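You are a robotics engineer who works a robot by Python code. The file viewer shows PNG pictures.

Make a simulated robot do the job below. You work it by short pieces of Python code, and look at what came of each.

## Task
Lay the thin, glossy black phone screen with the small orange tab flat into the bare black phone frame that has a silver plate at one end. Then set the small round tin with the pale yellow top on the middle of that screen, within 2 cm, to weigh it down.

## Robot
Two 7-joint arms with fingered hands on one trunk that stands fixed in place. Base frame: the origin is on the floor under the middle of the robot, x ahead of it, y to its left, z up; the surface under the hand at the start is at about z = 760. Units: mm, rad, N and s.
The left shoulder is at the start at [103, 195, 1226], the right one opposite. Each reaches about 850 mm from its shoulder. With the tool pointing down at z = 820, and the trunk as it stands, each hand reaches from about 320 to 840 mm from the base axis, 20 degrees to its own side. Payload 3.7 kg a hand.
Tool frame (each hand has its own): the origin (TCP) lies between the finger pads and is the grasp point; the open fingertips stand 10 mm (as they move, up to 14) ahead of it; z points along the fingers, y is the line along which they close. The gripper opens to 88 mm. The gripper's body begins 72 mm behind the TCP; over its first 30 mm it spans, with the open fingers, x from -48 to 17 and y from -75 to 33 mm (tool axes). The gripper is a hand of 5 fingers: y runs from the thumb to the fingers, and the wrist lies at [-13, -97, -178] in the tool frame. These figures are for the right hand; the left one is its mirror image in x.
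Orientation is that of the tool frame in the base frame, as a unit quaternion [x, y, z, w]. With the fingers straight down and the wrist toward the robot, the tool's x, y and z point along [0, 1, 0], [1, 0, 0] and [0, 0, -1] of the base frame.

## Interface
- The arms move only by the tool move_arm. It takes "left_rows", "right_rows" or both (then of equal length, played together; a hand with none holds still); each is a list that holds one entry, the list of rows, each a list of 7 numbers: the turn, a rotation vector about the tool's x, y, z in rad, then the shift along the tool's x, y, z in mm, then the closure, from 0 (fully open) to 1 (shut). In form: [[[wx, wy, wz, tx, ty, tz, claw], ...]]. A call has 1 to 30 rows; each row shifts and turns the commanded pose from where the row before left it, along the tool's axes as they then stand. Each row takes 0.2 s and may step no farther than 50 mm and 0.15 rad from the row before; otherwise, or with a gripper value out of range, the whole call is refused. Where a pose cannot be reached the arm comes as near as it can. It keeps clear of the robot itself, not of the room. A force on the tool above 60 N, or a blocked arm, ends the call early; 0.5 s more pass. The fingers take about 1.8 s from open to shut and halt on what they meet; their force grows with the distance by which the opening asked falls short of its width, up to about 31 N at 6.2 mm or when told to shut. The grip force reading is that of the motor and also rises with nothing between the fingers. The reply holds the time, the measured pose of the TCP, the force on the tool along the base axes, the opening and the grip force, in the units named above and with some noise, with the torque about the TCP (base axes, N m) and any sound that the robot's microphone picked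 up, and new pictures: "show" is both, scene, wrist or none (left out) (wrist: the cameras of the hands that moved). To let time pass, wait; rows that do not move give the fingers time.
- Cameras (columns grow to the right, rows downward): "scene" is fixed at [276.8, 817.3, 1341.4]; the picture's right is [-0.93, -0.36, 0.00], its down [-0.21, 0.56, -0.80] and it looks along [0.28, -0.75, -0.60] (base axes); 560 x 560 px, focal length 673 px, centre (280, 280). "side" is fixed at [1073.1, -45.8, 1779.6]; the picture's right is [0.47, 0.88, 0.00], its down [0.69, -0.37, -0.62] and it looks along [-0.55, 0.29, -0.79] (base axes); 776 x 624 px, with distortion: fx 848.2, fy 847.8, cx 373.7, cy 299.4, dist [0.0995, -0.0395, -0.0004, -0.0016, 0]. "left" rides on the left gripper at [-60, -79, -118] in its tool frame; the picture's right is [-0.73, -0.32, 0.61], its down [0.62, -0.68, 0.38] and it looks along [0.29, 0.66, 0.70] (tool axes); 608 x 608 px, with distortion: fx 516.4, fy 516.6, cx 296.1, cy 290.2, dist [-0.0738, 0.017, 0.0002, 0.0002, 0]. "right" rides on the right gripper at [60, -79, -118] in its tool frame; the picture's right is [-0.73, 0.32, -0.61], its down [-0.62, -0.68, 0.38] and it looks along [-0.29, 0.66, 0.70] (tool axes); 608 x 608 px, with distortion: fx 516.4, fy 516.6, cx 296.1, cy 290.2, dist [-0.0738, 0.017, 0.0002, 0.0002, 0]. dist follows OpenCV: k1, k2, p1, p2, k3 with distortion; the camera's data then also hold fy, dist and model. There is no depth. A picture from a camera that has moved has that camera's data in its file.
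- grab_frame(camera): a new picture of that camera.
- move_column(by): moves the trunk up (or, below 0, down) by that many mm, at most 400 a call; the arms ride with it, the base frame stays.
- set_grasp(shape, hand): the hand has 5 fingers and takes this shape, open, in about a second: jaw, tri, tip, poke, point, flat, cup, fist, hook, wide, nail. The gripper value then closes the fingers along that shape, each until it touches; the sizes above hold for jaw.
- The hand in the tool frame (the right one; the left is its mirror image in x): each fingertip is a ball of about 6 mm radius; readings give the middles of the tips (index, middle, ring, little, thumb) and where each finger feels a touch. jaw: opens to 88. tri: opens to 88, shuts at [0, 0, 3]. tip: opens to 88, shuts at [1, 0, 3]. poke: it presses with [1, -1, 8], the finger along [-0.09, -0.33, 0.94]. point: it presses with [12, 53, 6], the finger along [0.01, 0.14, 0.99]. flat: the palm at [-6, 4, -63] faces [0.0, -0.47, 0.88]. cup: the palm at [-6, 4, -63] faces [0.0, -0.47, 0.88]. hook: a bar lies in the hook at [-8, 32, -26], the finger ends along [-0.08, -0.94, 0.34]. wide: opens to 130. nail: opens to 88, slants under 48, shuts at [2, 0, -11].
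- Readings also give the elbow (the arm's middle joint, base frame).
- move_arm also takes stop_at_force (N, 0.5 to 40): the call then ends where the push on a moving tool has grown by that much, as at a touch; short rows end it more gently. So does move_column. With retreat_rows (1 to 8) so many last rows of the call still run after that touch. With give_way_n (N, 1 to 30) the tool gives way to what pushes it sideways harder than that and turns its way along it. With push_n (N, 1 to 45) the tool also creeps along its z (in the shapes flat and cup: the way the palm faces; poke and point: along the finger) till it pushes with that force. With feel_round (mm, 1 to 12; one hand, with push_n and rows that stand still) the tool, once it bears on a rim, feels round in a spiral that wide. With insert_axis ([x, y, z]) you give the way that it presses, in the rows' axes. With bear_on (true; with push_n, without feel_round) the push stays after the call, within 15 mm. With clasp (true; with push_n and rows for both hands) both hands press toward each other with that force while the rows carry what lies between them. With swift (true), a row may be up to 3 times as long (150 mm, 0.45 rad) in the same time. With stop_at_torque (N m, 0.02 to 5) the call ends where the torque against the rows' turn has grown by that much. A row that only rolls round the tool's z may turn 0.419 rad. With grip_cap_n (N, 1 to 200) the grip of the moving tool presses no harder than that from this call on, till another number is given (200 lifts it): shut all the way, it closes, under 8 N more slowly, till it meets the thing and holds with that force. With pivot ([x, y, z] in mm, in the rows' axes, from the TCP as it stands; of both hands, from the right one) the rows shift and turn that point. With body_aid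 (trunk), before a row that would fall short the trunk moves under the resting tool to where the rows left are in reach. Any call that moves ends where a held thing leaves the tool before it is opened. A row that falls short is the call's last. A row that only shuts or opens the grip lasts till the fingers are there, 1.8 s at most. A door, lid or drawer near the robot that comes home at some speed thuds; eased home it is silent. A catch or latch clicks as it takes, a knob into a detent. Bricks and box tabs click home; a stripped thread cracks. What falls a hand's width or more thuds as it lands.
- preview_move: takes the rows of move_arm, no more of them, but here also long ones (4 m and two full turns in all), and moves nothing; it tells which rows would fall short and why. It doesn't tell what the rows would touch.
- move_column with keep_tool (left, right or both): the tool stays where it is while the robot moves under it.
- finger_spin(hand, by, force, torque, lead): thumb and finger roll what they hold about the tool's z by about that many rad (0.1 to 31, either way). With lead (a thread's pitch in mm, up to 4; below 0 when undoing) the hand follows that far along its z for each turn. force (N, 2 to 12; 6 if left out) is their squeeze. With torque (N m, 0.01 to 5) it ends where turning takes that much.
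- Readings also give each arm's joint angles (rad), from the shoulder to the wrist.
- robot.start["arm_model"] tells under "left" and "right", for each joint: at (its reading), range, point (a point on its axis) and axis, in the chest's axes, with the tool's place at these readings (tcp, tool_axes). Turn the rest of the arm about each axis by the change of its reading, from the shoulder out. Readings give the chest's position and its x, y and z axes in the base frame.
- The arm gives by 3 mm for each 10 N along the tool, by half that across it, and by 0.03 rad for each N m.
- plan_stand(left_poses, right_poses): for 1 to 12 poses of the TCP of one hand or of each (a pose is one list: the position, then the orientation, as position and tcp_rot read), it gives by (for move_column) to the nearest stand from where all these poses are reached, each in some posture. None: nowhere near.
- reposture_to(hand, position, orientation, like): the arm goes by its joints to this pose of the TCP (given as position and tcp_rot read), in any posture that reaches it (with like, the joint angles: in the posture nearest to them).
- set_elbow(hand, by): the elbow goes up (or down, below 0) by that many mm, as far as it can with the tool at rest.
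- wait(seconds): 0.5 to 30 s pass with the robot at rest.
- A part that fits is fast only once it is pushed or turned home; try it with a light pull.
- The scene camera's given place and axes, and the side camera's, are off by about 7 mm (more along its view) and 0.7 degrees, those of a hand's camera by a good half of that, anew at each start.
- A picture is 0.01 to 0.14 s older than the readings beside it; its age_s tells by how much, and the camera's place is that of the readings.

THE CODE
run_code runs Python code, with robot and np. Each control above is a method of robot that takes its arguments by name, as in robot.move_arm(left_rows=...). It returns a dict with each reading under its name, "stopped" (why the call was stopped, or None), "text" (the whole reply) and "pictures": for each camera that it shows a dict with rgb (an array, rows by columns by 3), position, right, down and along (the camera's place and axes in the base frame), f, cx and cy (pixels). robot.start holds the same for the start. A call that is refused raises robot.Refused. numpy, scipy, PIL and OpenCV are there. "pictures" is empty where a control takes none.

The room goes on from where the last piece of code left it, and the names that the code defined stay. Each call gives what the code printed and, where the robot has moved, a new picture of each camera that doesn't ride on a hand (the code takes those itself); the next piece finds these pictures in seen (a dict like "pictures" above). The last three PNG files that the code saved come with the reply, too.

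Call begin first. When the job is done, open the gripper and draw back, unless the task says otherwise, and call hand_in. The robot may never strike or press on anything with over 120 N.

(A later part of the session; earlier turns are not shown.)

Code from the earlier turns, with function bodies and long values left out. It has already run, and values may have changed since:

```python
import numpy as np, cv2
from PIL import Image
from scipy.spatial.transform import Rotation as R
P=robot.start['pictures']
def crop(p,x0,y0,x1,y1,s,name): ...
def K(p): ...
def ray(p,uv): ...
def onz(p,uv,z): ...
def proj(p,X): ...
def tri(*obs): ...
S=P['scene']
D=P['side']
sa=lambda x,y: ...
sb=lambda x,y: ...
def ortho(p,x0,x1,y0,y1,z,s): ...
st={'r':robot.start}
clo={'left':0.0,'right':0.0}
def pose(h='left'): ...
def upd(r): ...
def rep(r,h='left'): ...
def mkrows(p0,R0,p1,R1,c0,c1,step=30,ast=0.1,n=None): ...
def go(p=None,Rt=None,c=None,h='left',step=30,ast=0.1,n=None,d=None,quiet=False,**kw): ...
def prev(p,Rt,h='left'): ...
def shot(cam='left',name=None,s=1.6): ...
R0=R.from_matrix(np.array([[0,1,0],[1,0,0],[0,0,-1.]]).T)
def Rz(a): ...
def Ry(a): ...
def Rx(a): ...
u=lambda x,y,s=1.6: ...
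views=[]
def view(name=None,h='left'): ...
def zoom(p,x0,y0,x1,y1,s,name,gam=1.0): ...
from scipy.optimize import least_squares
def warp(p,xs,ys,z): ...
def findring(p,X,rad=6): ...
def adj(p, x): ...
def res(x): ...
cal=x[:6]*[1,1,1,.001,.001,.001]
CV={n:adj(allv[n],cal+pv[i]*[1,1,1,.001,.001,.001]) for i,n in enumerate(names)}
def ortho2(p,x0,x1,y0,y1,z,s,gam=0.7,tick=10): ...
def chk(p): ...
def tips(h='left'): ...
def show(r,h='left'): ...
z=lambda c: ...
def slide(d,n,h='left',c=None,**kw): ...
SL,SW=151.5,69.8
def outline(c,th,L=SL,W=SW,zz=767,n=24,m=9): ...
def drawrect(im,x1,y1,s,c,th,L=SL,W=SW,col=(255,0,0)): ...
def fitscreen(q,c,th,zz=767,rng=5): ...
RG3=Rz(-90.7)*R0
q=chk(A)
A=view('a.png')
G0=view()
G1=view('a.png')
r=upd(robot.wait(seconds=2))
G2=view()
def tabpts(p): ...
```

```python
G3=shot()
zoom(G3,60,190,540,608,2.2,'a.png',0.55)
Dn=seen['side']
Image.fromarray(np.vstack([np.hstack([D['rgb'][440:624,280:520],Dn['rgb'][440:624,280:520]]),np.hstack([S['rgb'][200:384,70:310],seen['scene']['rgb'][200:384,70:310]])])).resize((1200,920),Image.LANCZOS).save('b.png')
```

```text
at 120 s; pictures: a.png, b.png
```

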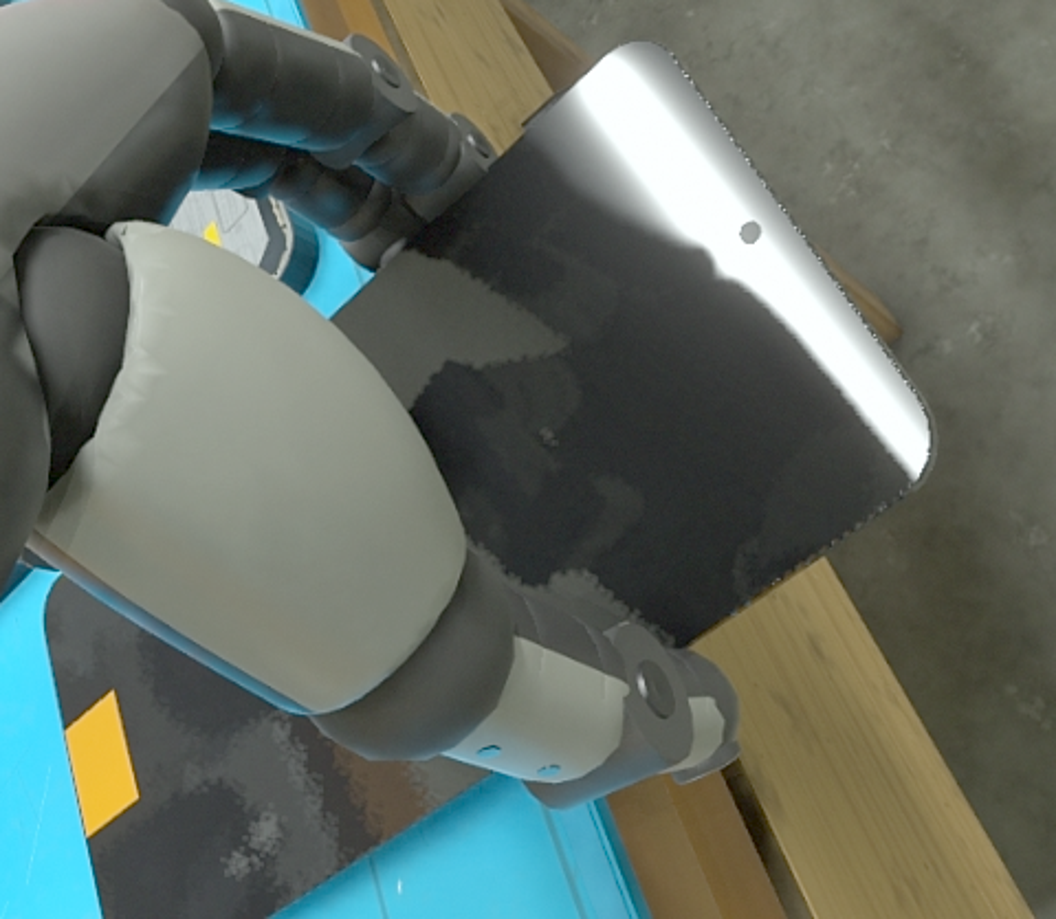

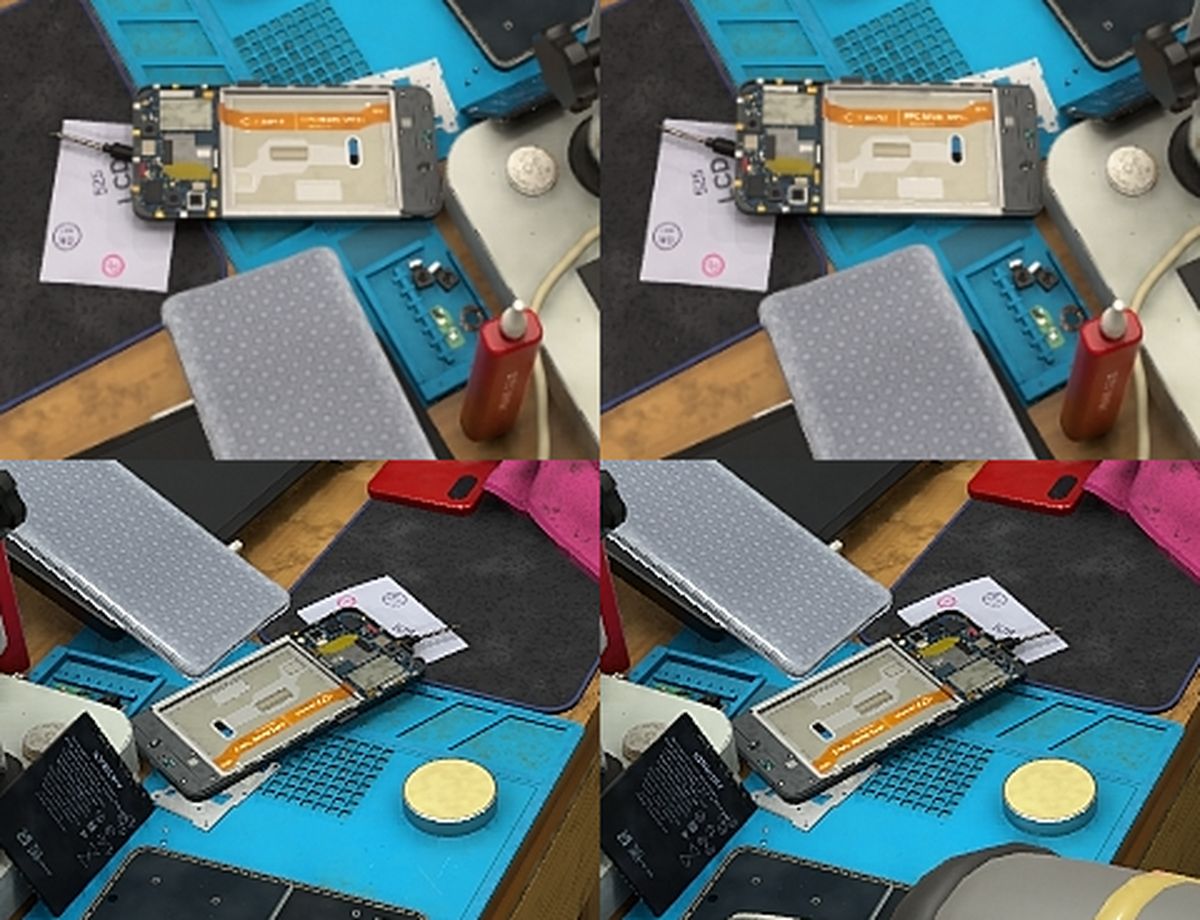

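```python
TABW,TABL=18.4,15.6
MP=np.array([[SL/2,-TABW/2,0],[SL/2,TABW/2,0],[SL/2-TABL,-TABW/2,0],[SL/2-TABL,TABW/2,0],[-SL/2+5.1,0,0]])
def X6(x,P): return R.from_euler('xyz',x[3:],degrees=True).apply(P)+x[:3]
def edgeobs(q,x,rg):
    img=q['rgb'].astype(np.float32);P,N=outline([0,0],0,n=40);t=np.arange(-rg,rg+.01,.1);E=[]
    for p_,n_ in zip(P,N):
        W=X6(x,np.c_[p_+np.outer(t,n_),np.zeros(len(t))]);uv=proj(q,W).astype(np.float32)
        if uv.min()<2 or uv.max()>605: continue
        m=uv[len(t)//2].astype(int)
        if HM[m[1],m[0]]: continue
        v=cv2.remap(img,uv[None,:,0],uv[None,:,1],cv2.INTER_LINEAR)[0]
        a,b=v[:4].mean(0),v[-4:].mean(0);d=b-a
        if np.linalg.norm(d)<25: continue
        s=(v-a)@d/(d@d);j=np.argmax(s>.5);E.append((p_,n_,uv[j]))
    return E
HM=np.zeros((608,608),np.uint8)
cv2.fillPoly(HM,[np.array([(0,210),(130,170),(240,205),(305,270),(275,325),(240,330),(235,360),(290,430),(380,470),(410,520),(380,555),(300,565),(200,530),(70,450),(0,560)])],255)
def fit6(q,x,pts=None,rgs=(2.5,1.5,1.2)):
    x=np.array(x,float)
    if pts is not None:
        x=least_squares(lambda y:np.r_[(proj(q,X6(y,MP[list(pts)]))-np.array(list(pts.values()))).ravel(),(y-x)*.02],x).x
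    for rg in rgs:
        E=edgeobs(q,x,rg);P=np.array([[*e[0],0] for e in E]);Tn=np.array([[-e[1][1],e[1][0],0] for e in E]);U=np.array([e[2] for e in E])
        def f(y):
            a=proj(q,X6(y,P));b=proj(q,X6(y,P+Tn))-a;b/=np.linalg.norm(b,axis=1)[:,None]
            o=[(U-a)[:,0]*b[:,1]-(U-a)[:,1]*b[:,0]]
            if pts is not None:o.append((proj(q,X6(y,MP[list(pts)]))-np.array(list(pts.values()))).ravel()*1.5)
            return np.concatenate(o)
        s=least_squares(f,x,loss='cauchy',f_scale=.7);x=s.x
    return x,len(E),np.median(np.abs(s.fun))
def draw6(q,x,name,s=1.8):
    im=cv2.resize(((q['rgb']/255.)**.65*255).astype(np.uint8),None,fx=s,fy=s,interpolation=cv2.INTER_CUBIC)
    P,_=outline([0,0],0,n=30)
    for a in proj(q,X6(x,np.r_[np.c_[P,np.zeros(len(P))],MP])): cv2.circle(im,tuple(int(round((v+.5)*s-.5)) for v in a),1,(255,0,0),-1)
    Image.fromarray(im).save(name)
zz=lambda x,y:(60+(x+.5)/2.2-.5,190+(y+.5)/2.2-.5)
q=adj(G3,cal)
x6,n_,e_=fit6(q,[512,447,775,-7,0,0],{0:zz(64,731),1:zz(87,837),2:zz(114,689),3:zz(139,797),4:zz(750,232)});print(x6,n_,e_)
print(X6(x6,np.array([[a*SL/2,b*SW/2,0] for a in(1,-1) for b in(1,-1)])))
draw6(q,x6,'a.png')
q0=adj(A,cal)
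x0_=fit6(q0,[513,449,767,0,0,-1],{0:u(148,852),1:u(158,928),2:u(190,820),3:u(201,896),4:u(663,492)});print(x0_)
```

```text
[512.9 448.  774.3  -8.5   2.8  -1.8] 56 0.2283539097414063
[[589.4 480.1 765.4]
 [587.7 411.1 775.7]
 [438.1 484.9 772.8]
 [436.5 415.9 783.1]]
(array([513.6, 449.5, 767.7,  -0.4,   0.2,  -0.5]), 48, np.float64(0.18744653615705398))
at 120 s; pictures: a.png
```

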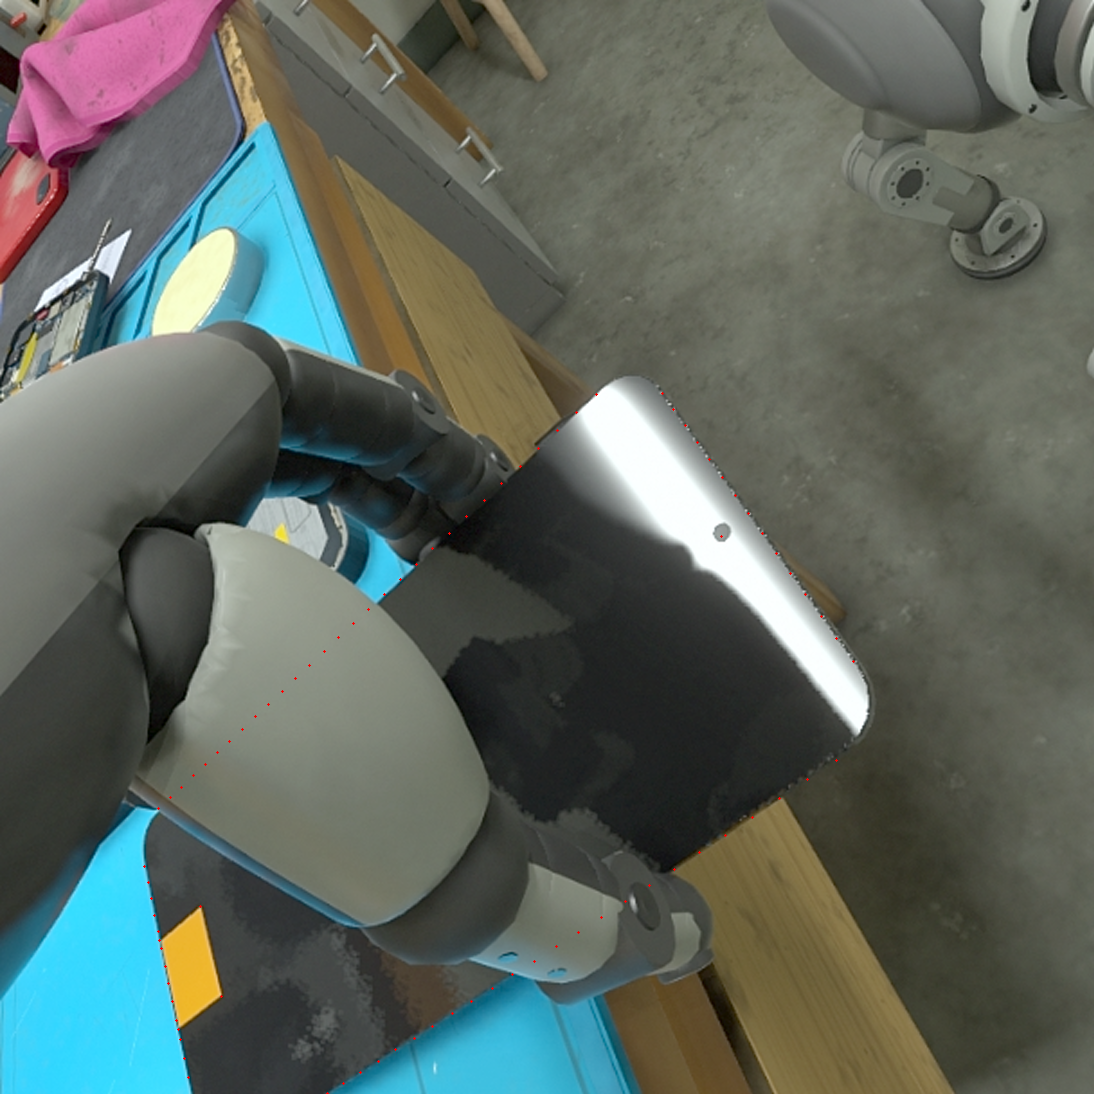

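```python
def tabcorners(p,guess):
    hsv=cv2.cvtColor(p['rgb'],cv2.COLOR_RGB2HSV)
    m=((hsv[...,0]>8)&(hsv[...,0]<26)&(hsv[...,1]>160)&(hsv[...,2]>120)).astype(np.uint8)
    n,lab,stt,cen=cv2.connectedComponentsWithStats(m)
    c=[i for i in range(1,n) if stt[i,4]>300];i=min(c,key=lambda i:np.linalg.norm(cen[i]-guess.mean(0)))
    big=cv2.resize((lab==i).astype(np.float32),None,fx=4,fy=4,interpolation=cv2.INTER_LINEAR)>.5
    ct=max(cv2.findContours(big.astype(np.uint8),cv2.RETR_EXTERNAL,cv2.CHAIN_APPROX_NONE)[0],key=len)[:,0].astype(float);ct=(ct+.5)/4-.5
    g=guess-guess.mean(0)+cen[i]
    for it in range(3):
        ls=[]
        for a,b in((0,1),(1,3),(3,2),(2,0)):
            d=g[b]-g[a];L_=np.linalg.norm(d);d/=L_;nn=np.array([-d[1],d[0]]);s=(ct-g[a])@d/L_;e=(ct-g[a])@nn
            k=(s>.15)&(s<.85)&(abs(e)<4);v=cv2.fitLine(ct[k].astype(np.float32),cv2.DIST_L2,0,.01,.01).ravel();ls.append(np.array([-v[1],v[0],v[1]*v[2]-v[0]*v[3]]))
        I=lambda a,b:(lambda h:h[:2]/h[2])(np.cross(ls[a],ls[b]))
        g=np.array([I(3,0),I(0,1),I(2,3),I(1,2)])
    return g
def toT(x,p):
    return p['R'].inv().apply(x[:3]-p['tcp']),p['R'].inv()*R.from_euler('xyz',x[3:],degrees=True)
def fromT(T_,p): return np.r_[p['tcp']+p['R'].apply(T_[0]),(p['R']*T_[1]).as_euler('xyz',degrees=True)]
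G3=dict(G3);G3['tcp']=G2['tcp'];G3['R']=G2['R']
inh=[toT(x6,G3)]
def held(name='a.png',p=None):
    p=view() if p is None else p;q=adj(p,cal);x=fromT(inh[-1],p)
    g=tabcorners(p,proj(q,X6(x,MP[:4])));pts={i:g[i] for i in range(4)}
    # hole: grey dot near prediction
    h=proj(q,X6(x,MP[4:]))[0];im=p['rgb'].astype(np.float32).mean(2)
    t=np.arange(-9,10);rr=np.hypot(*np.meshgrid(t,t));Tm=(rr<4.6).astype(np.float32)
    x0,y0=int(h[0])-40,int(h[1])-40;m=np.abs(cv2.matchTemplate(im[y0:y0+81,x0:x0+81],Tm,cv2.TM_CCOEFF_NORMED));i,j=np.unravel_index(m.argmax(),m.shape)
    if m.max()>.7: pts[4]=np.array([x0+j+9,y0+i+9.])
    x,n,e=fit6(q,x,pts);inh.append(toT(x,p))
    print('screen',x,'n',n,'e',round(e,2),'hole',4 in pts,'| in hand',inh[-1][0],(inh[0][1].inv()*inh[-1][1]).as_rotvec(degrees=True))
    print('  corners z FL,FR,NL,NR',X6(x,np.array([[a*(SL/2-2),b*(SW/2-2),0] for a in(1,-1) for b in(1,-1)]))[:,2])
    if name: draw6(q,x,name,1.6)
    return x,p
r=upd(robot.move_arm(left_rows=[[z(0.5)]*4],grip_cap_n=7)); clo['left']=0.5; show(r)
x,p=held(); show(st['r'])
```

```text
t 120.8 stop None pos [481.9, 447.3, 770.8] q [1.0, -0.003, 0.001, -0.001] F [-0.7, -0.4, 0.0] w 57.4 g 7.1
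   tips [[-6.6, 36.3, 3.6], [7.0, 31.2, 2.2], [20.3, -4.6, -54.1], [31.8, -5.0, -59.6], [-0.3, -36.8, 2.3]] 
   touch [[-7.1, 36.3, -9.5], [7.4, 35.5, -8.0], None, None, [-0.3, -32.5, 1.3]] meanF [0.1, 0.05, -0.19] T [0.01, -0.02, -0.03]
screen [513.2 447.2 774.8  -9.1   2.9  -2.4] n 58 e 0.19 hole True | in hand [31.3 -0.1 -3.9] [-0.5  0.2 -0.5]
  corners z FL,FR,NL,NR [766.  776.3 773.4 783.7]
t 121.3 stop None pos [482.0, 447.3, 770.9] q [1.0, -0.003, 0.001, -0.001] F [0.2, 0.7, -0.2] w 57.5 g 7.2
   tips [[-6.6, 36.3, 3.6], [7.0, 31.2, 2.2], [20.7, -3.8, -54.7], [31.8, -5.0, -59.6], [-0.3, -36.8, 2.3]] 
   touch [[-8.5, 36.0, -9.6], [8.5, 36.5, -7.6], None, None, [-0.1, -32.3, 0.7]] meanF [0.07, -0.09, -0.61] T [0.01, 0.02, -0.03]
at 121 s; pictures: scene, side, a.png
```

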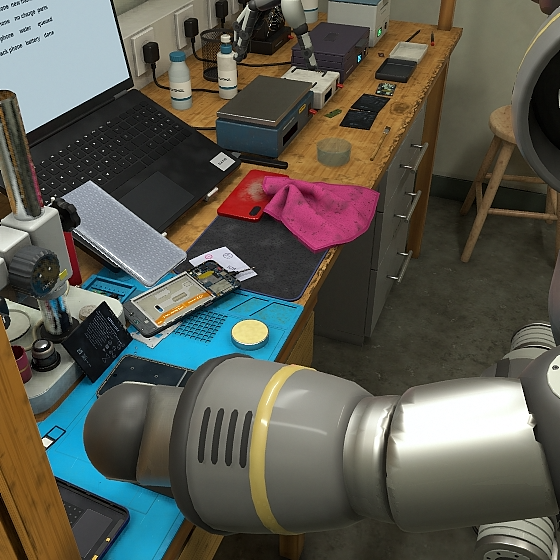

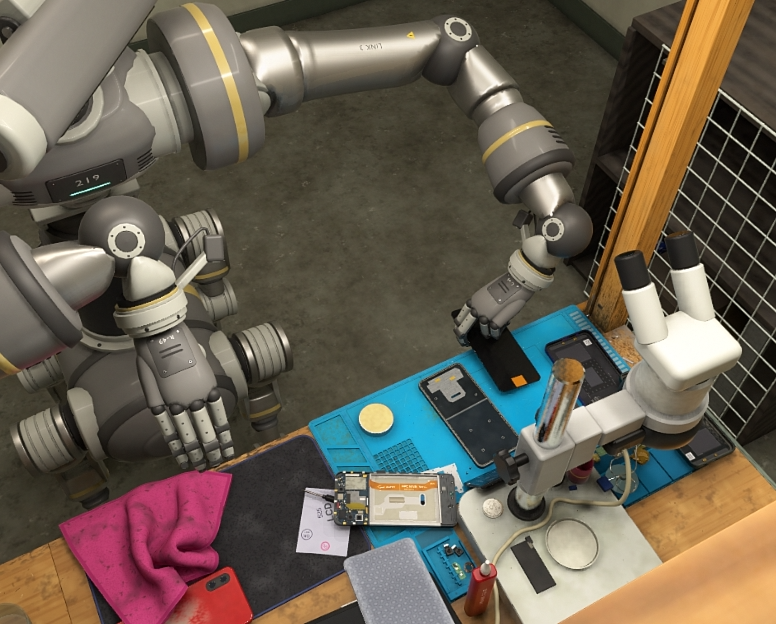

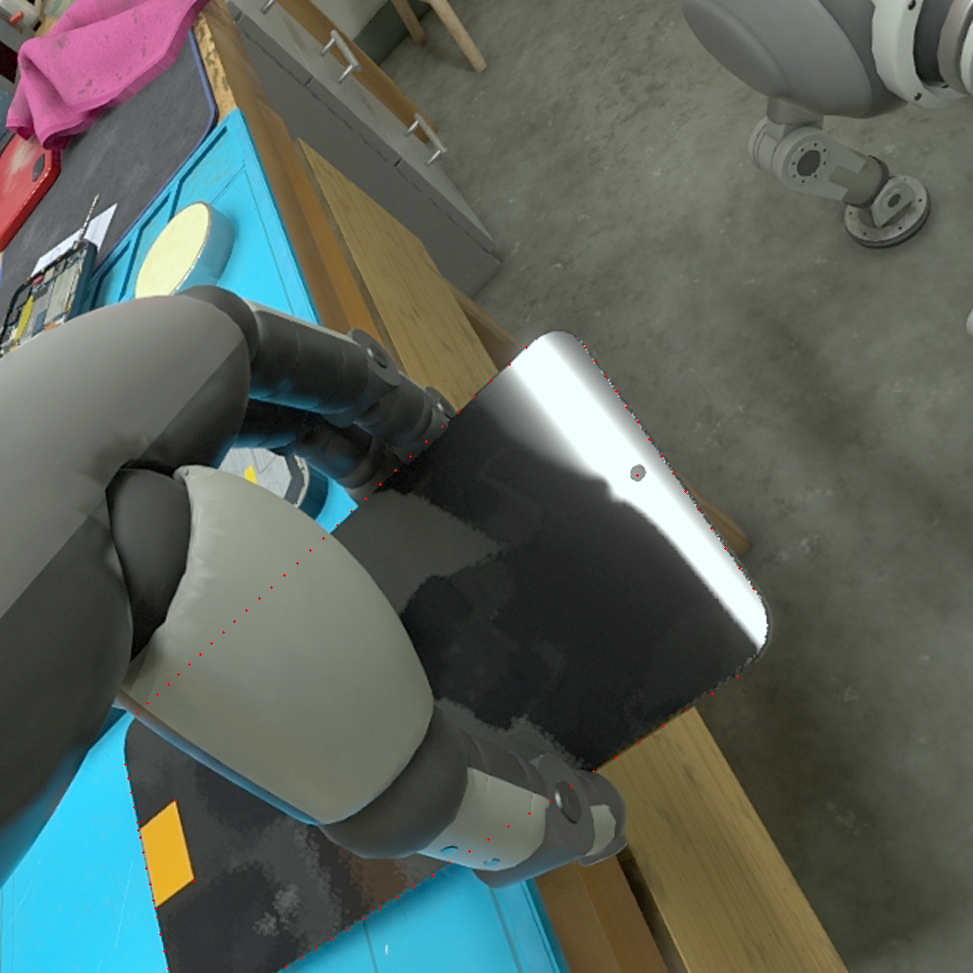

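```python
r=slide([1,0,8],3); show(r)
x,p=held(); show(st['r'])
```

```text
t 122.4 stop None pos [482.3, 449.5, 776.6] q [1.0, -0.003, 0.001, -0.002] F [0.8, 0.0, 0.0] w 57.4 g 7.2
   tips [[-6.6, 36.3, 3.6], [7.0, 31.2, 2.2], [21.7, -4.3, -54.8], [31.8, -5.0, -59.6], [-0.7, -36.9, 3.3]] 
   touch [[-8.6, 35.9, -10.0], [8.6, 35.4, -7.8], None, None, [-1.4, -33.3, 1.7]] meanF None T [0.01, 0.04, 0.03]
screen [512.5 446.6 782.5  -9.2   4.2  -2.2] n 57 e 0.07 hole True | in hand [30.5  2.5 -5.7] [-0.6  1.4 -0.1]
  corners z FL,FR,NL,NR [771.9 782.4 782.6 793.1]
t 122.9 stop None pos [482.1, 449.3, 776.7] q [1.0, -0.003, 0.001, -0.001] F [-0.5, -0.2, -0.2] w 57.4 g 6.7
   tips [[-6.6, 36.3, 3.6], [7.0, 31.2, 2.2], [21.7, -4.3, -54.8], [31.8, -5.0, -59.6], [-0.6, -37.4, 2.3]] 
   touch [[-7.7, 36.0, -10.1], [7.8, 35.9, -8.0], None, None, [0.3, -32.8, 1.3]] meanF [-0.29, 0.11, -0.12] T [0.0, 0.05, -0.01]
at 123 s; pictures: scene, side, a.png
```

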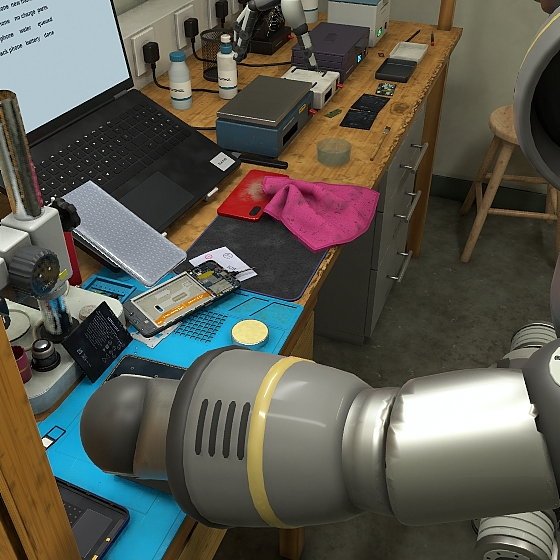

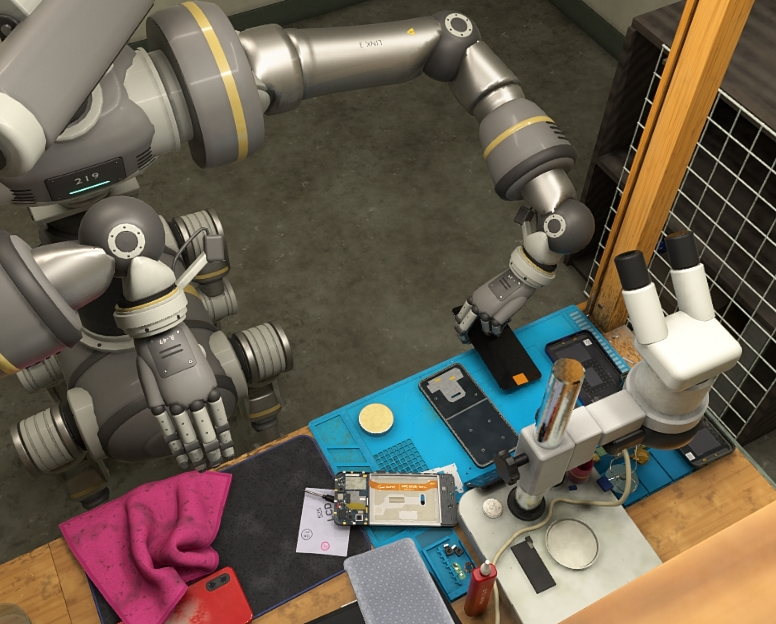

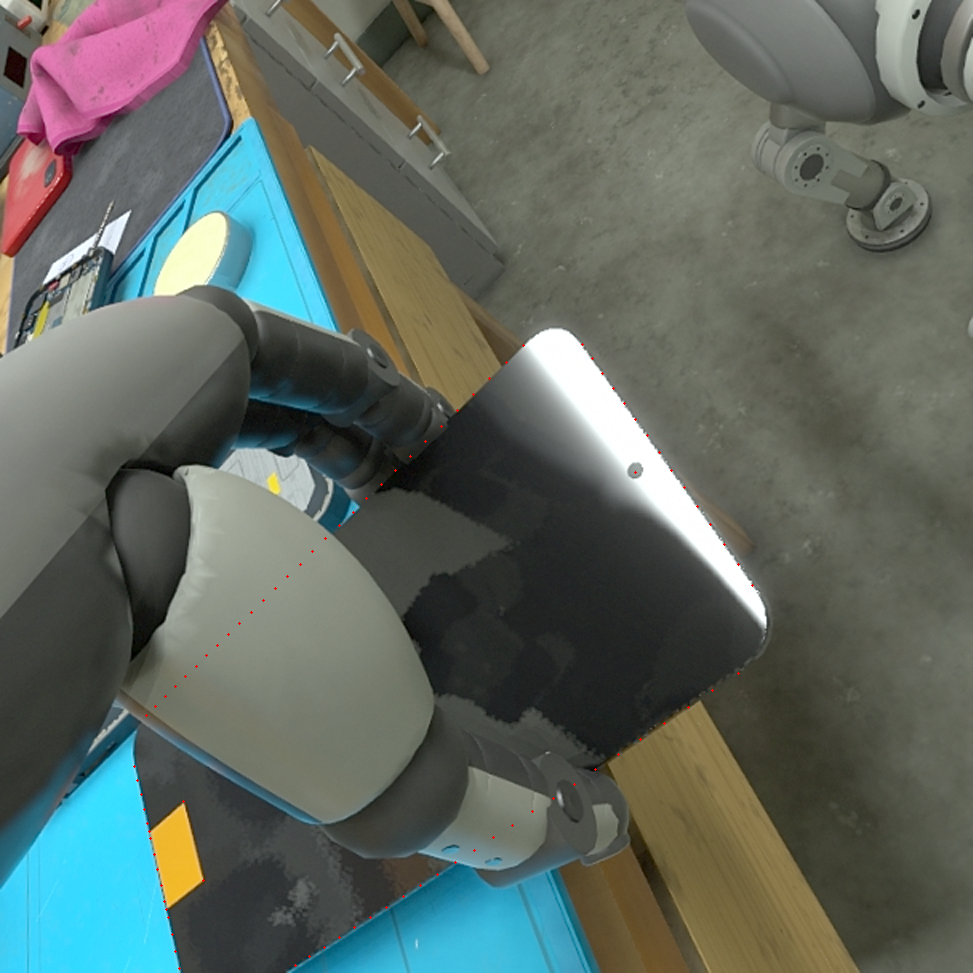

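```python
r=slide([0,0,4],2)
r=slide([45,0,2],5); show(r)
x,p=held(None)
r=upd(robot.wait(seconds=2)); 
x,p=held(); show(st['r'])
for v in views[-8:]: print(v['R'].inv().apply(v['position']-v['tcp']),v['R'].inv().apply(v['along'])*1000)
```

```text
t 125.0 stop None pos [527.1, 447.5, 784.2] q [1.0, -0.003, 0.0, -0.001] F [0.1, 0.0, -1.7] w 57.4 g 7.2
   tips [[-6.6, 36.3, 3.6], [7.0, 31.2, 2.2], [21.7, -4.3, -54.8], [31.8, -5.0, -59.6], [-0.6, -37.4, 2.3]] 
   touch [[-7.9, 36.7, -9.8], [8.0, 35.4, -7.8], None, None, [0.0, -32.8, 0.8]] meanF None T [0.0, 0.02, 0.01]
screen [561.9 445.2 788.3  -8.9   5.1  -2.4] n 58 e 0.23 hole False | in hand [34.7  2.1 -4.1] [-0.3  2.3 -0.3]
  corners z FL,FR,NL,NR [776.8 786.9 789.8 799.9]
screen [560.8 445.3 788.5  -8.9   4.7  -2.3] n 61 e 0.17 hole False | in hand [33.8  2.1 -4.3] [-0.3  2.  -0.2]
  corners z FL,FR,NL,NR [777.3 787.5 789.4 799.6]
t 128.0 stop None pos [527.1, 447.6, 784.1] q [1.0, -0.003, 0.001, -0.001] F [0.2, 0.8, -0.7] w 57.4 g 7.3
   tips [[-6.6, 36.3, 3.6], [7.0, 31.2, 2.2], [21.7, -4.3, -54.8], [31.8, -5.0, -59.6], [-0.6, -37.4, 2.3]] 
   touch [[-8.5, 36.4, -9.6], [8.0, 35.8, -7.8], None, None, [0.0, -33.0, 0.3]] meanF [0.15, 0.56, -0.3] T [0.01, 0.0, -0.03]
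[ -62.   -79.5 -118.9] [292.8 657.4 694.3]
[ -61.9  -79.5 -119. ] [292.7 657.5 694.3]
[ -61.2  -81.4 -117.6] [291.7 658.  694.2]
[ -61.3  -81.5 -117.5] [291.9 658.  694.2]
[ -61.3  -81.5 -117.5] [291.8 658.  694.2]
[ -61.7  -78.8 -120.4] [291.5 657.2 695.2]
[ -60.7  -79.9 -119.7] [292.3 657.7 694.3]
[ -60.6  -79.8 -119.7] [292.2 657.7 694.3]
at 128 s; pictures: scene, side, a.png
```

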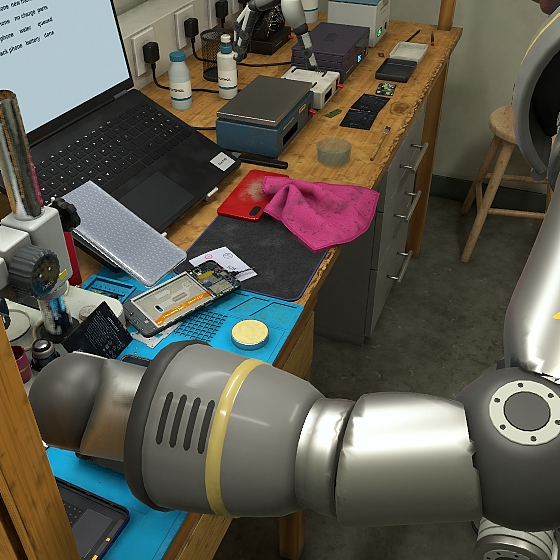

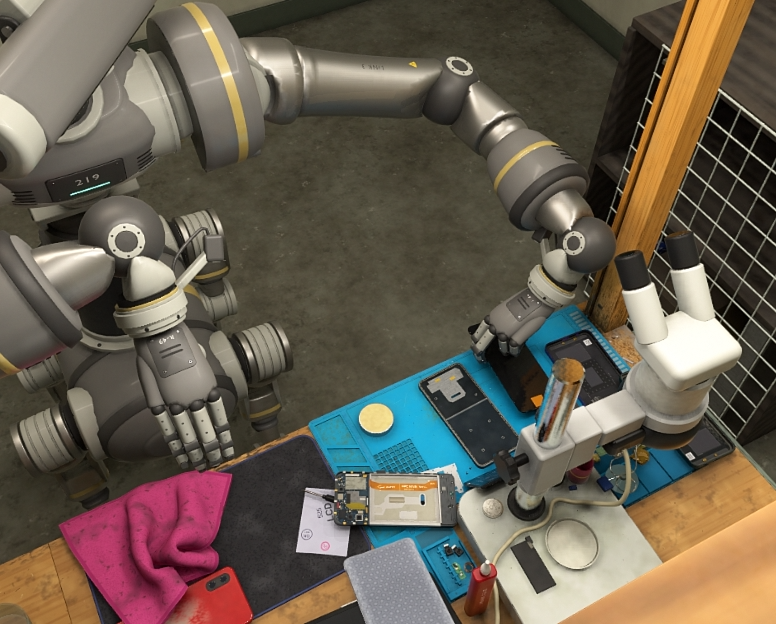

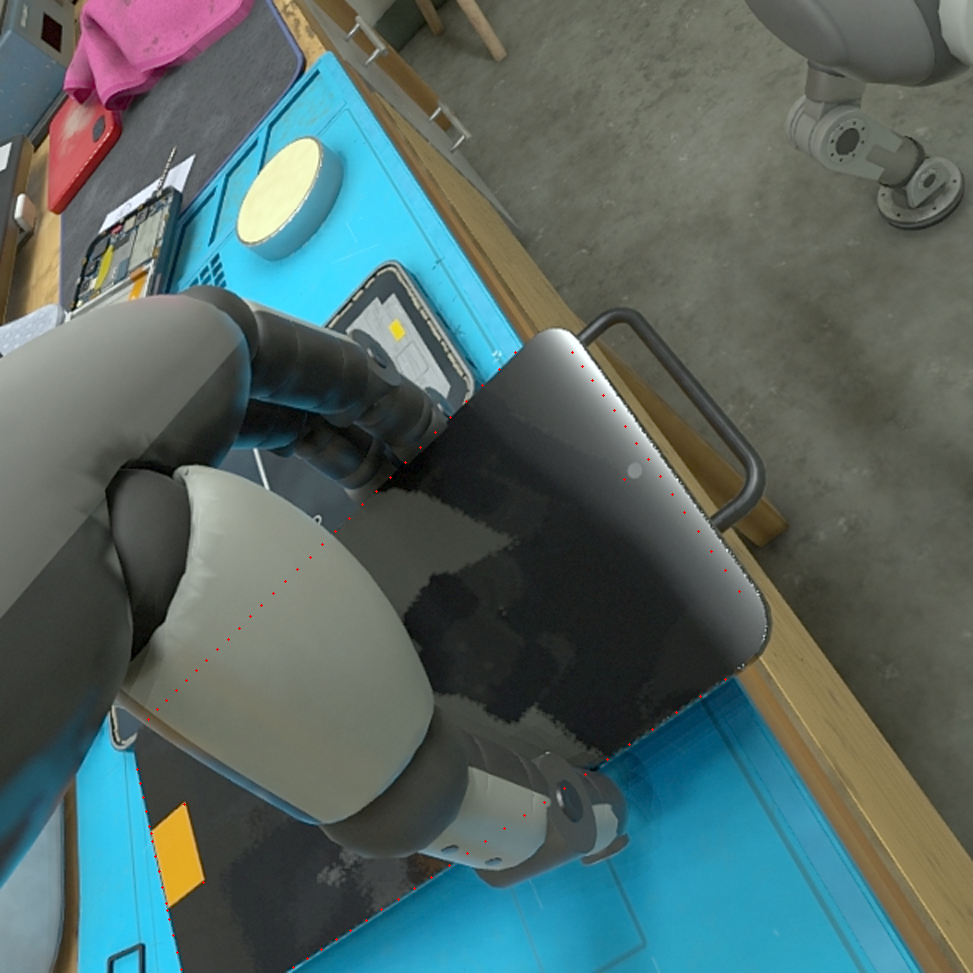

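```python
inh=inh[:3]
pH=views[-3]  # picture with a good fit
def camM(q): return np.stack([q['right'],q['down'],q['along']],1)
qH=adj(pH,cal);xH=fromT(inh[2],pH)
SC=(camM(qH).T@(xH[:3]-qH['position']),R.from_matrix(camM(qH).T)*R.from_euler('xyz',xH[3:],degrees=True))  # screen in camera
def scr_from_cam(q,SC_=None):
    SC_=SC if SC_ is None else SC_
    return np.r_[q['position']+camM(q)@SC_[0],(R.from_matrix(camM(q))*SC_[1]).as_euler('xyz',degrees=True)]
Ts=[toT(scr_from_cam(adj(v,cal)),v) for v in views[-10:]]
TS=(np.mean([t[0] for t in Ts],0),R.concatenate([t[1] for t in Ts]).mean());print(TS[0],TS[1].as_euler('xyz',degrees=True))
def tcp_for(c,yaw,pitch=0,roll=0):
    Rs=R.from_euler('xyz',[roll,pitch,yaw],degrees=True);Rt=Rs*TS[1].inv()
    return np.array(c,float)-Rt.apply(TS[0]),Rt
def path_rows(W,step=30,ast=0.1,h='left'):
    p0,Ra=pose(h);rows=[]
    for p1,Rb in W:
        rows+=mkrows(p0,Ra,np.array(p1,float),Rb,clo[h],clo[h],step,ast);p0,Ra=np.array(p1,float),Rb
    return rows
for cc in ([580,390,815],[560,350,815]):
    W=[tcp_for(cc,a) for a in (0,45,90,135,182.7)]+[tcp_for([590.6,354.3,785],182.7)]
    rows=path_rows(W,200,0.2);print(len(rows),[w[0] for w in W])
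    print(robot.preview_move(left_rows=[rows])['text'])
p_,R_=tcp_for([590.6,354.3,780],182.7)
print(robot.plan_stand(left_poses=[[*map(float,p_),*map(float,R_.as_quat())]])['text'])
print('wrist',p_+R_.apply([13,-97,-178]),'cam',p_+R_.apply([-60,-79,-118]))
```

```text
[30.9  1.3 -4.4] [170.7  -4.2   1.9]
19 [array([549.5, 391.3, 808.5]), array([557.5, 369.4, 808.5]), array([578.7, 359.5, 808.5]), array([600.6, 367.5, 808.5]), array([610.6, 390.1, 808.5]), array([621.2, 354.4, 778.5])]
every row is in reach
left fingertips at the last pose, as now bent (base frame): [[626.0, 391.0, 770.0], [613.0, 385.0, 771.0], [604.0, 359.0, 835.0], [595.0, 358.0, 840.0], [625.0, 318.0, 781.0]]
19 [array([529.5, 351.3, 808.5]), array([537.5, 329.4, 808.5]), array([558.7, 319.5, 808.5]), array([580.6, 327.5, 808.5]), array([590.6, 350.1, 808.5]), array([621.2, 354.4, 778.5])]
every row is in reach
left fingertips at the last pose, as now bent (base frame): [[626.0, 391.0, 770.0], [613.0, 385.0, 771.0], [604.0, 359.0, 835.0], [595.0, 358.0, 840.0], [625.0, 318.0, 782.0]]
by: 0.0
wrist [627.6 287.3 965.1] cam [694.9 300.1 897.5]
at 128 s; pictures: scene, side
```

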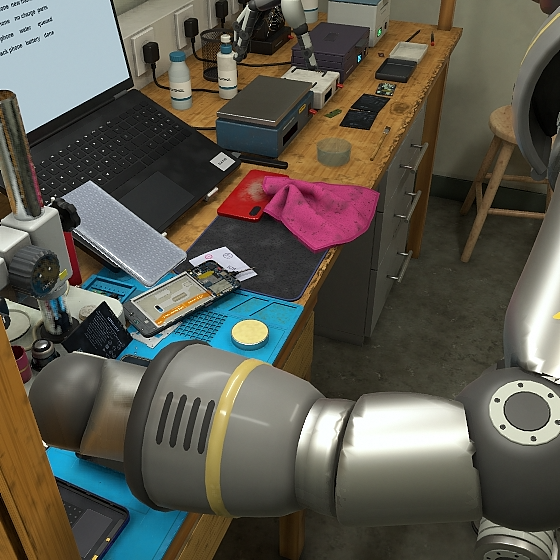

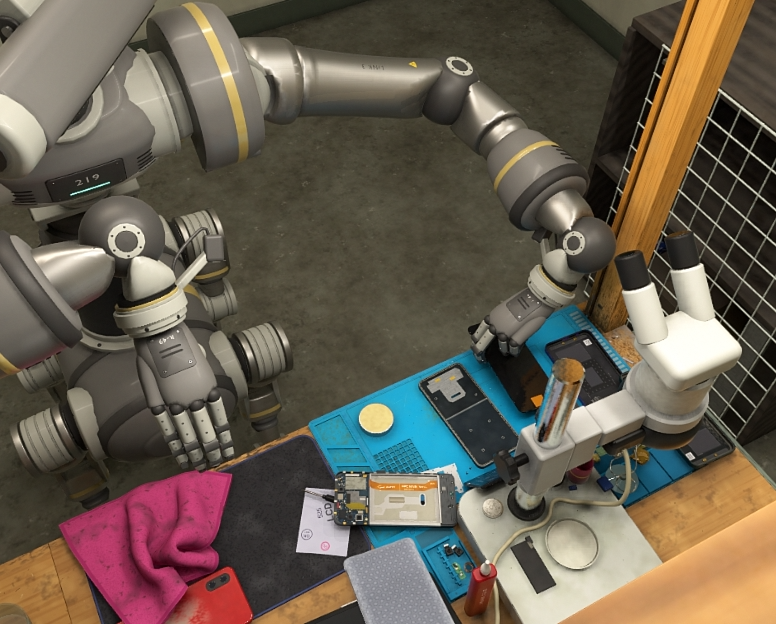

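```python
V1c,V2c,L4c,V3c,L1c=CV['V1'],CV['V2'],CV['L4'],CV['V3'],CV['L1']
print('sticker',tri((V1c,u(598,55)),(V2c,u(516,148)),(L4c,u(237,84)),(V3c,(100,86))))
print('bracket low right',tri((V1c,u(643,52)),(V2c,u(564,147)),(L4c,u(296,75))))
print('bracket low left',tri((V1c,u(571,121)),(V2c,u(492,210)),(L4c,u(214,159))))
print('focus',tri((V1c,u(428,69)),(V2c,u(340,165)),(L4c,u(2,162)),(L1c,u(383,145))))
print('clamp',tri((V2c,u(535,8)),(D,(507,468)),(S,(65,214))))
print('batt top r',tri((V1c,u(785,100)),(V2c,u(705,196)),(L4c,u(477,136))))
print('batt top l',tri((V1c,u(633,237)),(V2c,u(552,327)),(L4c,u(317,293))))
Ds=seen['side'];zoom(Ds,440,180,700,440,4,'a.png');zoom(P['side'],100,180,260,340,6,'b.png')
print(proj(P['side'],P['right']['position']))
```

```text
sticker (array([722.1, 335. , 885. ]), array([0.2, 0.4, 0.6, 1. ]))
bracket low right (array([724.4, 320.3, 872.5]), array([0.4, 0.5, 0.1]))
bracket low left (array([728.5, 360.3, 873.6]), array([0.5, 0.5, 0.2]))
focus (array([700.1, 390.2, 928.2]), array([0.3, 0.2, 0.3, 0.1]))
clamp (array([754.3, 285.2, 927.3]), array([5.8, 4.5, 9.2]))
batt top r (array([709.4, 292.1, 819. ]), array([0.2, 0.3, 0.1]))
batt top l (array([712.6, 373.3, 819.5]), array([0.9, 1.1, 0.7]))
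[[212.9 258.1]]
at 128 s; pictures: a.png, b.png
```

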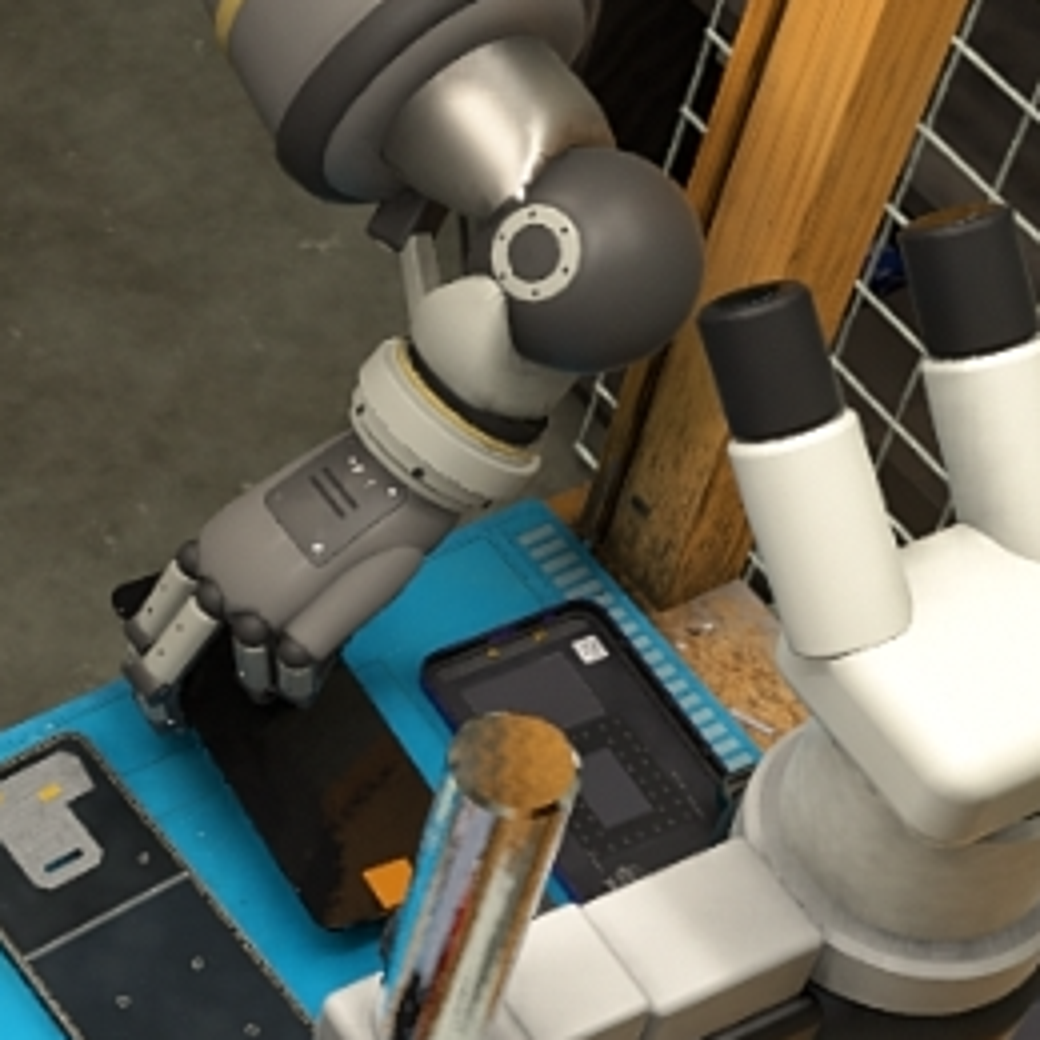

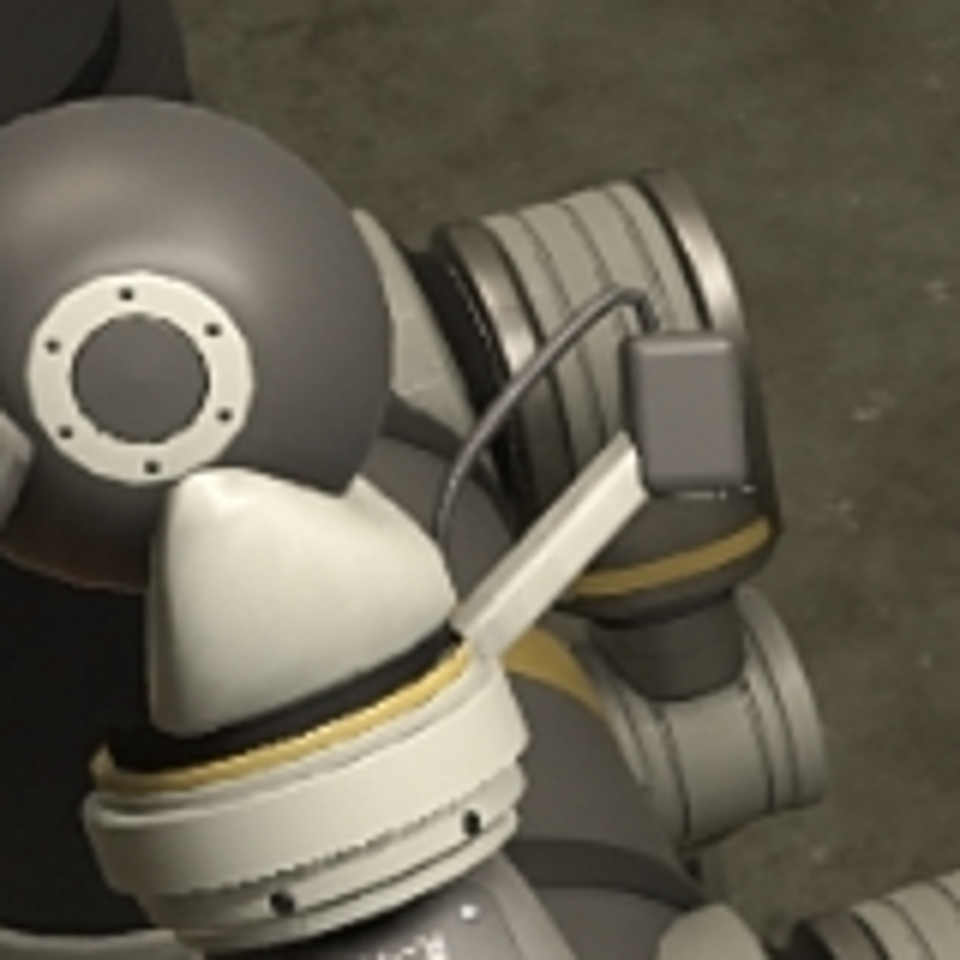

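```python
ROLL,PITCH=-9.0,4.2
def run(W,step=15,ast=0.06,h='left',**kw):
    rows=path_rows(W,step,ast,h)
    for i in range(0,len(rows),30):
        r=upd(robot.move_arm(**{h+'_rows':[rows[i:i+30]]},**kw))
        if r['stopped']: break
    return r
tabref=tabcorners(views[-1],proj(qH,X6(xH,MP[:4])))
def tabchk():
    p=view();g=tabcorners(p,tabref);print('tab shift px',(g-tabref).mean(0),'elbow',st['r']['left_elbow'],'j',st['r']['left_joint angles']);return p
cc=[575,390,806]
r=run([tcp_for([560,445,806],-2,PITCH,ROLL),tcp_for(cc,0,PITCH,ROLL),tcp_for(cc,22,PITCH,ROLL),tcp_for(cc,45,PITCH,ROLL)]); show(r)
p=tabchk()
if not r['stopped']:
    r=run([tcp_for(cc,a,PITCH,ROLL) for a in (67,90)]); show(r)
    p=tabchk()
Image.fromarray(p['rgb']).save('a.png')
```

```text
t 132.3 stop None pos [553.3, 369.2, 801.3] q [0.919, 0.395, -0.001, -0.003] F [-0.2, 0.3, -0.9] w 58.2 g 7.4
   tips [[-6.6, 36.3, 3.6], [6.6, 30.2, 3.2], [21.7, -4.3, -54.8], [31.8, -5.0, -59.6], [-0.6, -37.4, 2.3]] 
   touch [[-7.2, 36.7, -8.4], [6.5, 35.5, -8.0], None, None, [-0.2, -34.1, 0.5]] meanF None T [-0.01, 0.03, 0.0]
tab shift px [-10.    1.1] elbow [229.5, 529.1, 1120.0] j [0.223, 1.642, -0.175, 1.955, 1.857, -0.534, -0.632]
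t 136.0 stop None pos [574.9, 359.1, 801.1] q [0.694, 0.72, -0.001, -0.001] F [-0.2, -0.5, -0.6] w 58.2 g 7.1
   tips [[-6.6, 36.3, 3.6], [6.6, 30.2, 3.2], [21.7, -4.3, -54.8], [31.8, -5.0, -59.6], [-0.6, -37.4, 2.3]] 
   touch [[-7.0, 36.1, -9.0], [6.5, 35.9, -7.9], None, None, [-0.3, -34.1, 0.9]] meanF None T [-0.02, 0.0, 0.01]
tab shift px [-9.6  1.3] elbow [210.3, 518.4, 1023.2] j [0.365, 1.344, -0.143, 2.159, 0.759, -0.965, 0.812]
at 136 s; pictures: scene, side, a.png
```

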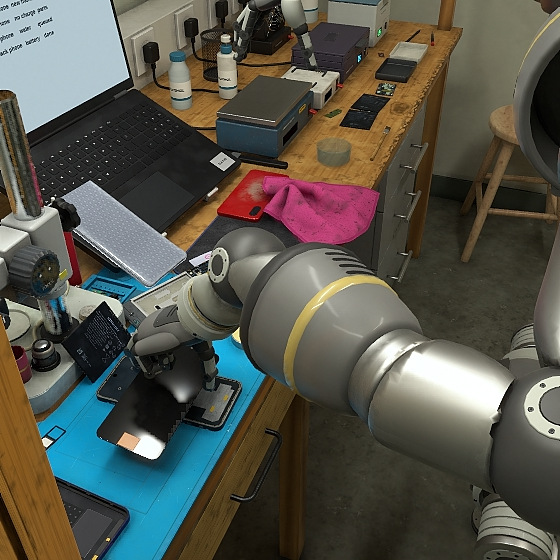

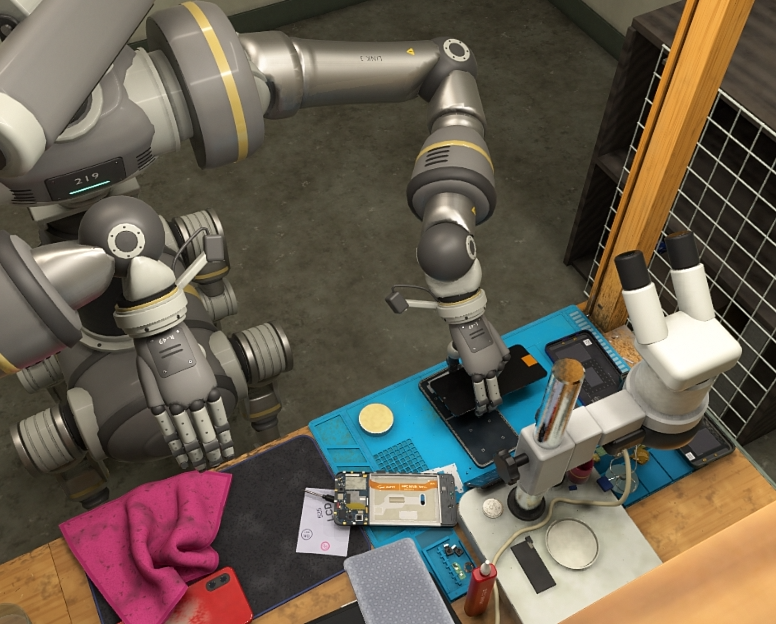

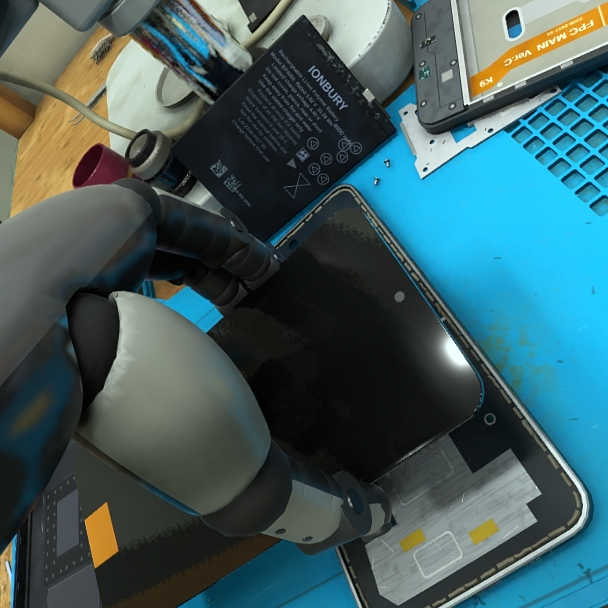

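```python
W=[tcp_for(cc,a,PITCH,ROLL) for a in (112,135,158,182.7)]
print(robot.preview_move(left_rows=[path_rows(W,30,0.1)])['text'])
r=run(W[:2]); show(r); p=tabchk()
if not r['stopped']:
    r=run([tcp_for([575,375,806],158,PITCH,ROLL),tcp_for([575,360,806],182.7,PITCH,ROLL)]); show(r); p=tabchk()
Image.fromarray(p['rgb']).resize((972,972),Image.LANCZOS).save('a.png')
```

```text
every row is in reach
left fingertips at the last pose, as now bent (base frame): [[610.0, 428.0, 798.0], [597.0, 421.0, 799.0], [585.0, 386.0, 857.0], [576.0, 384.0, 861.0], [609.0, 355.0, 799.0]]
t 139.7 stop None pos [595.7, 367.9, 800.7] q [0.364, 0.931, -0.003, 0.0] F [-0.4, 0.0, -0.4] w 58.2 g 7.1
   tips [[-6.6, 36.3, 3.6], [6.6, 30.2, 3.2], [21.7, -4.3, -54.8], [31.8, -5.0, -59.6], [-0.6, -37.4, 2.3]] 
   touch [[-6.6, 36.7, -8.4], [6.8, 35.9, -8.1], None, None, [-0.8, -34.3, 0.8]] meanF None T [0.03, -0.01, 0.0]
tab shift px [-9.5  0.8] elbow [264.3, 463.6, 918.8] j [0.71, 0.958, -0.298, 2.114, 0.375, -1.695, 1.326]
t 143.6 stop None pos [608.3, 362.2, 802.3] q [-0.038, 0.999, -0.002, 0.0] F [-0.7, 0.2, -1.0] w 58.2 g 6.5
   tips [[-6.6, 36.3, 3.6], [6.6, 30.2, 3.2], [21.7, -4.3, -54.8], [31.8, -5.0, -59.6], [-0.6, -37.4, 2.3]] 
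   touch [[-7.3, 35.6, -8.9], [7.3, 36.2, -8.5], None, None, [-0.8, -33.6, 0.8]] meanF None T [0.0, -0.03, -0.02]
tab shift px [-9.4  0.8] elbow [364.6, 460.6, 1004.3] j [1.47, 1.009, -1.166, 1.857, 0.785, -2.009, 2.342]
at 144 s; pictures: scene, side, a.png
```

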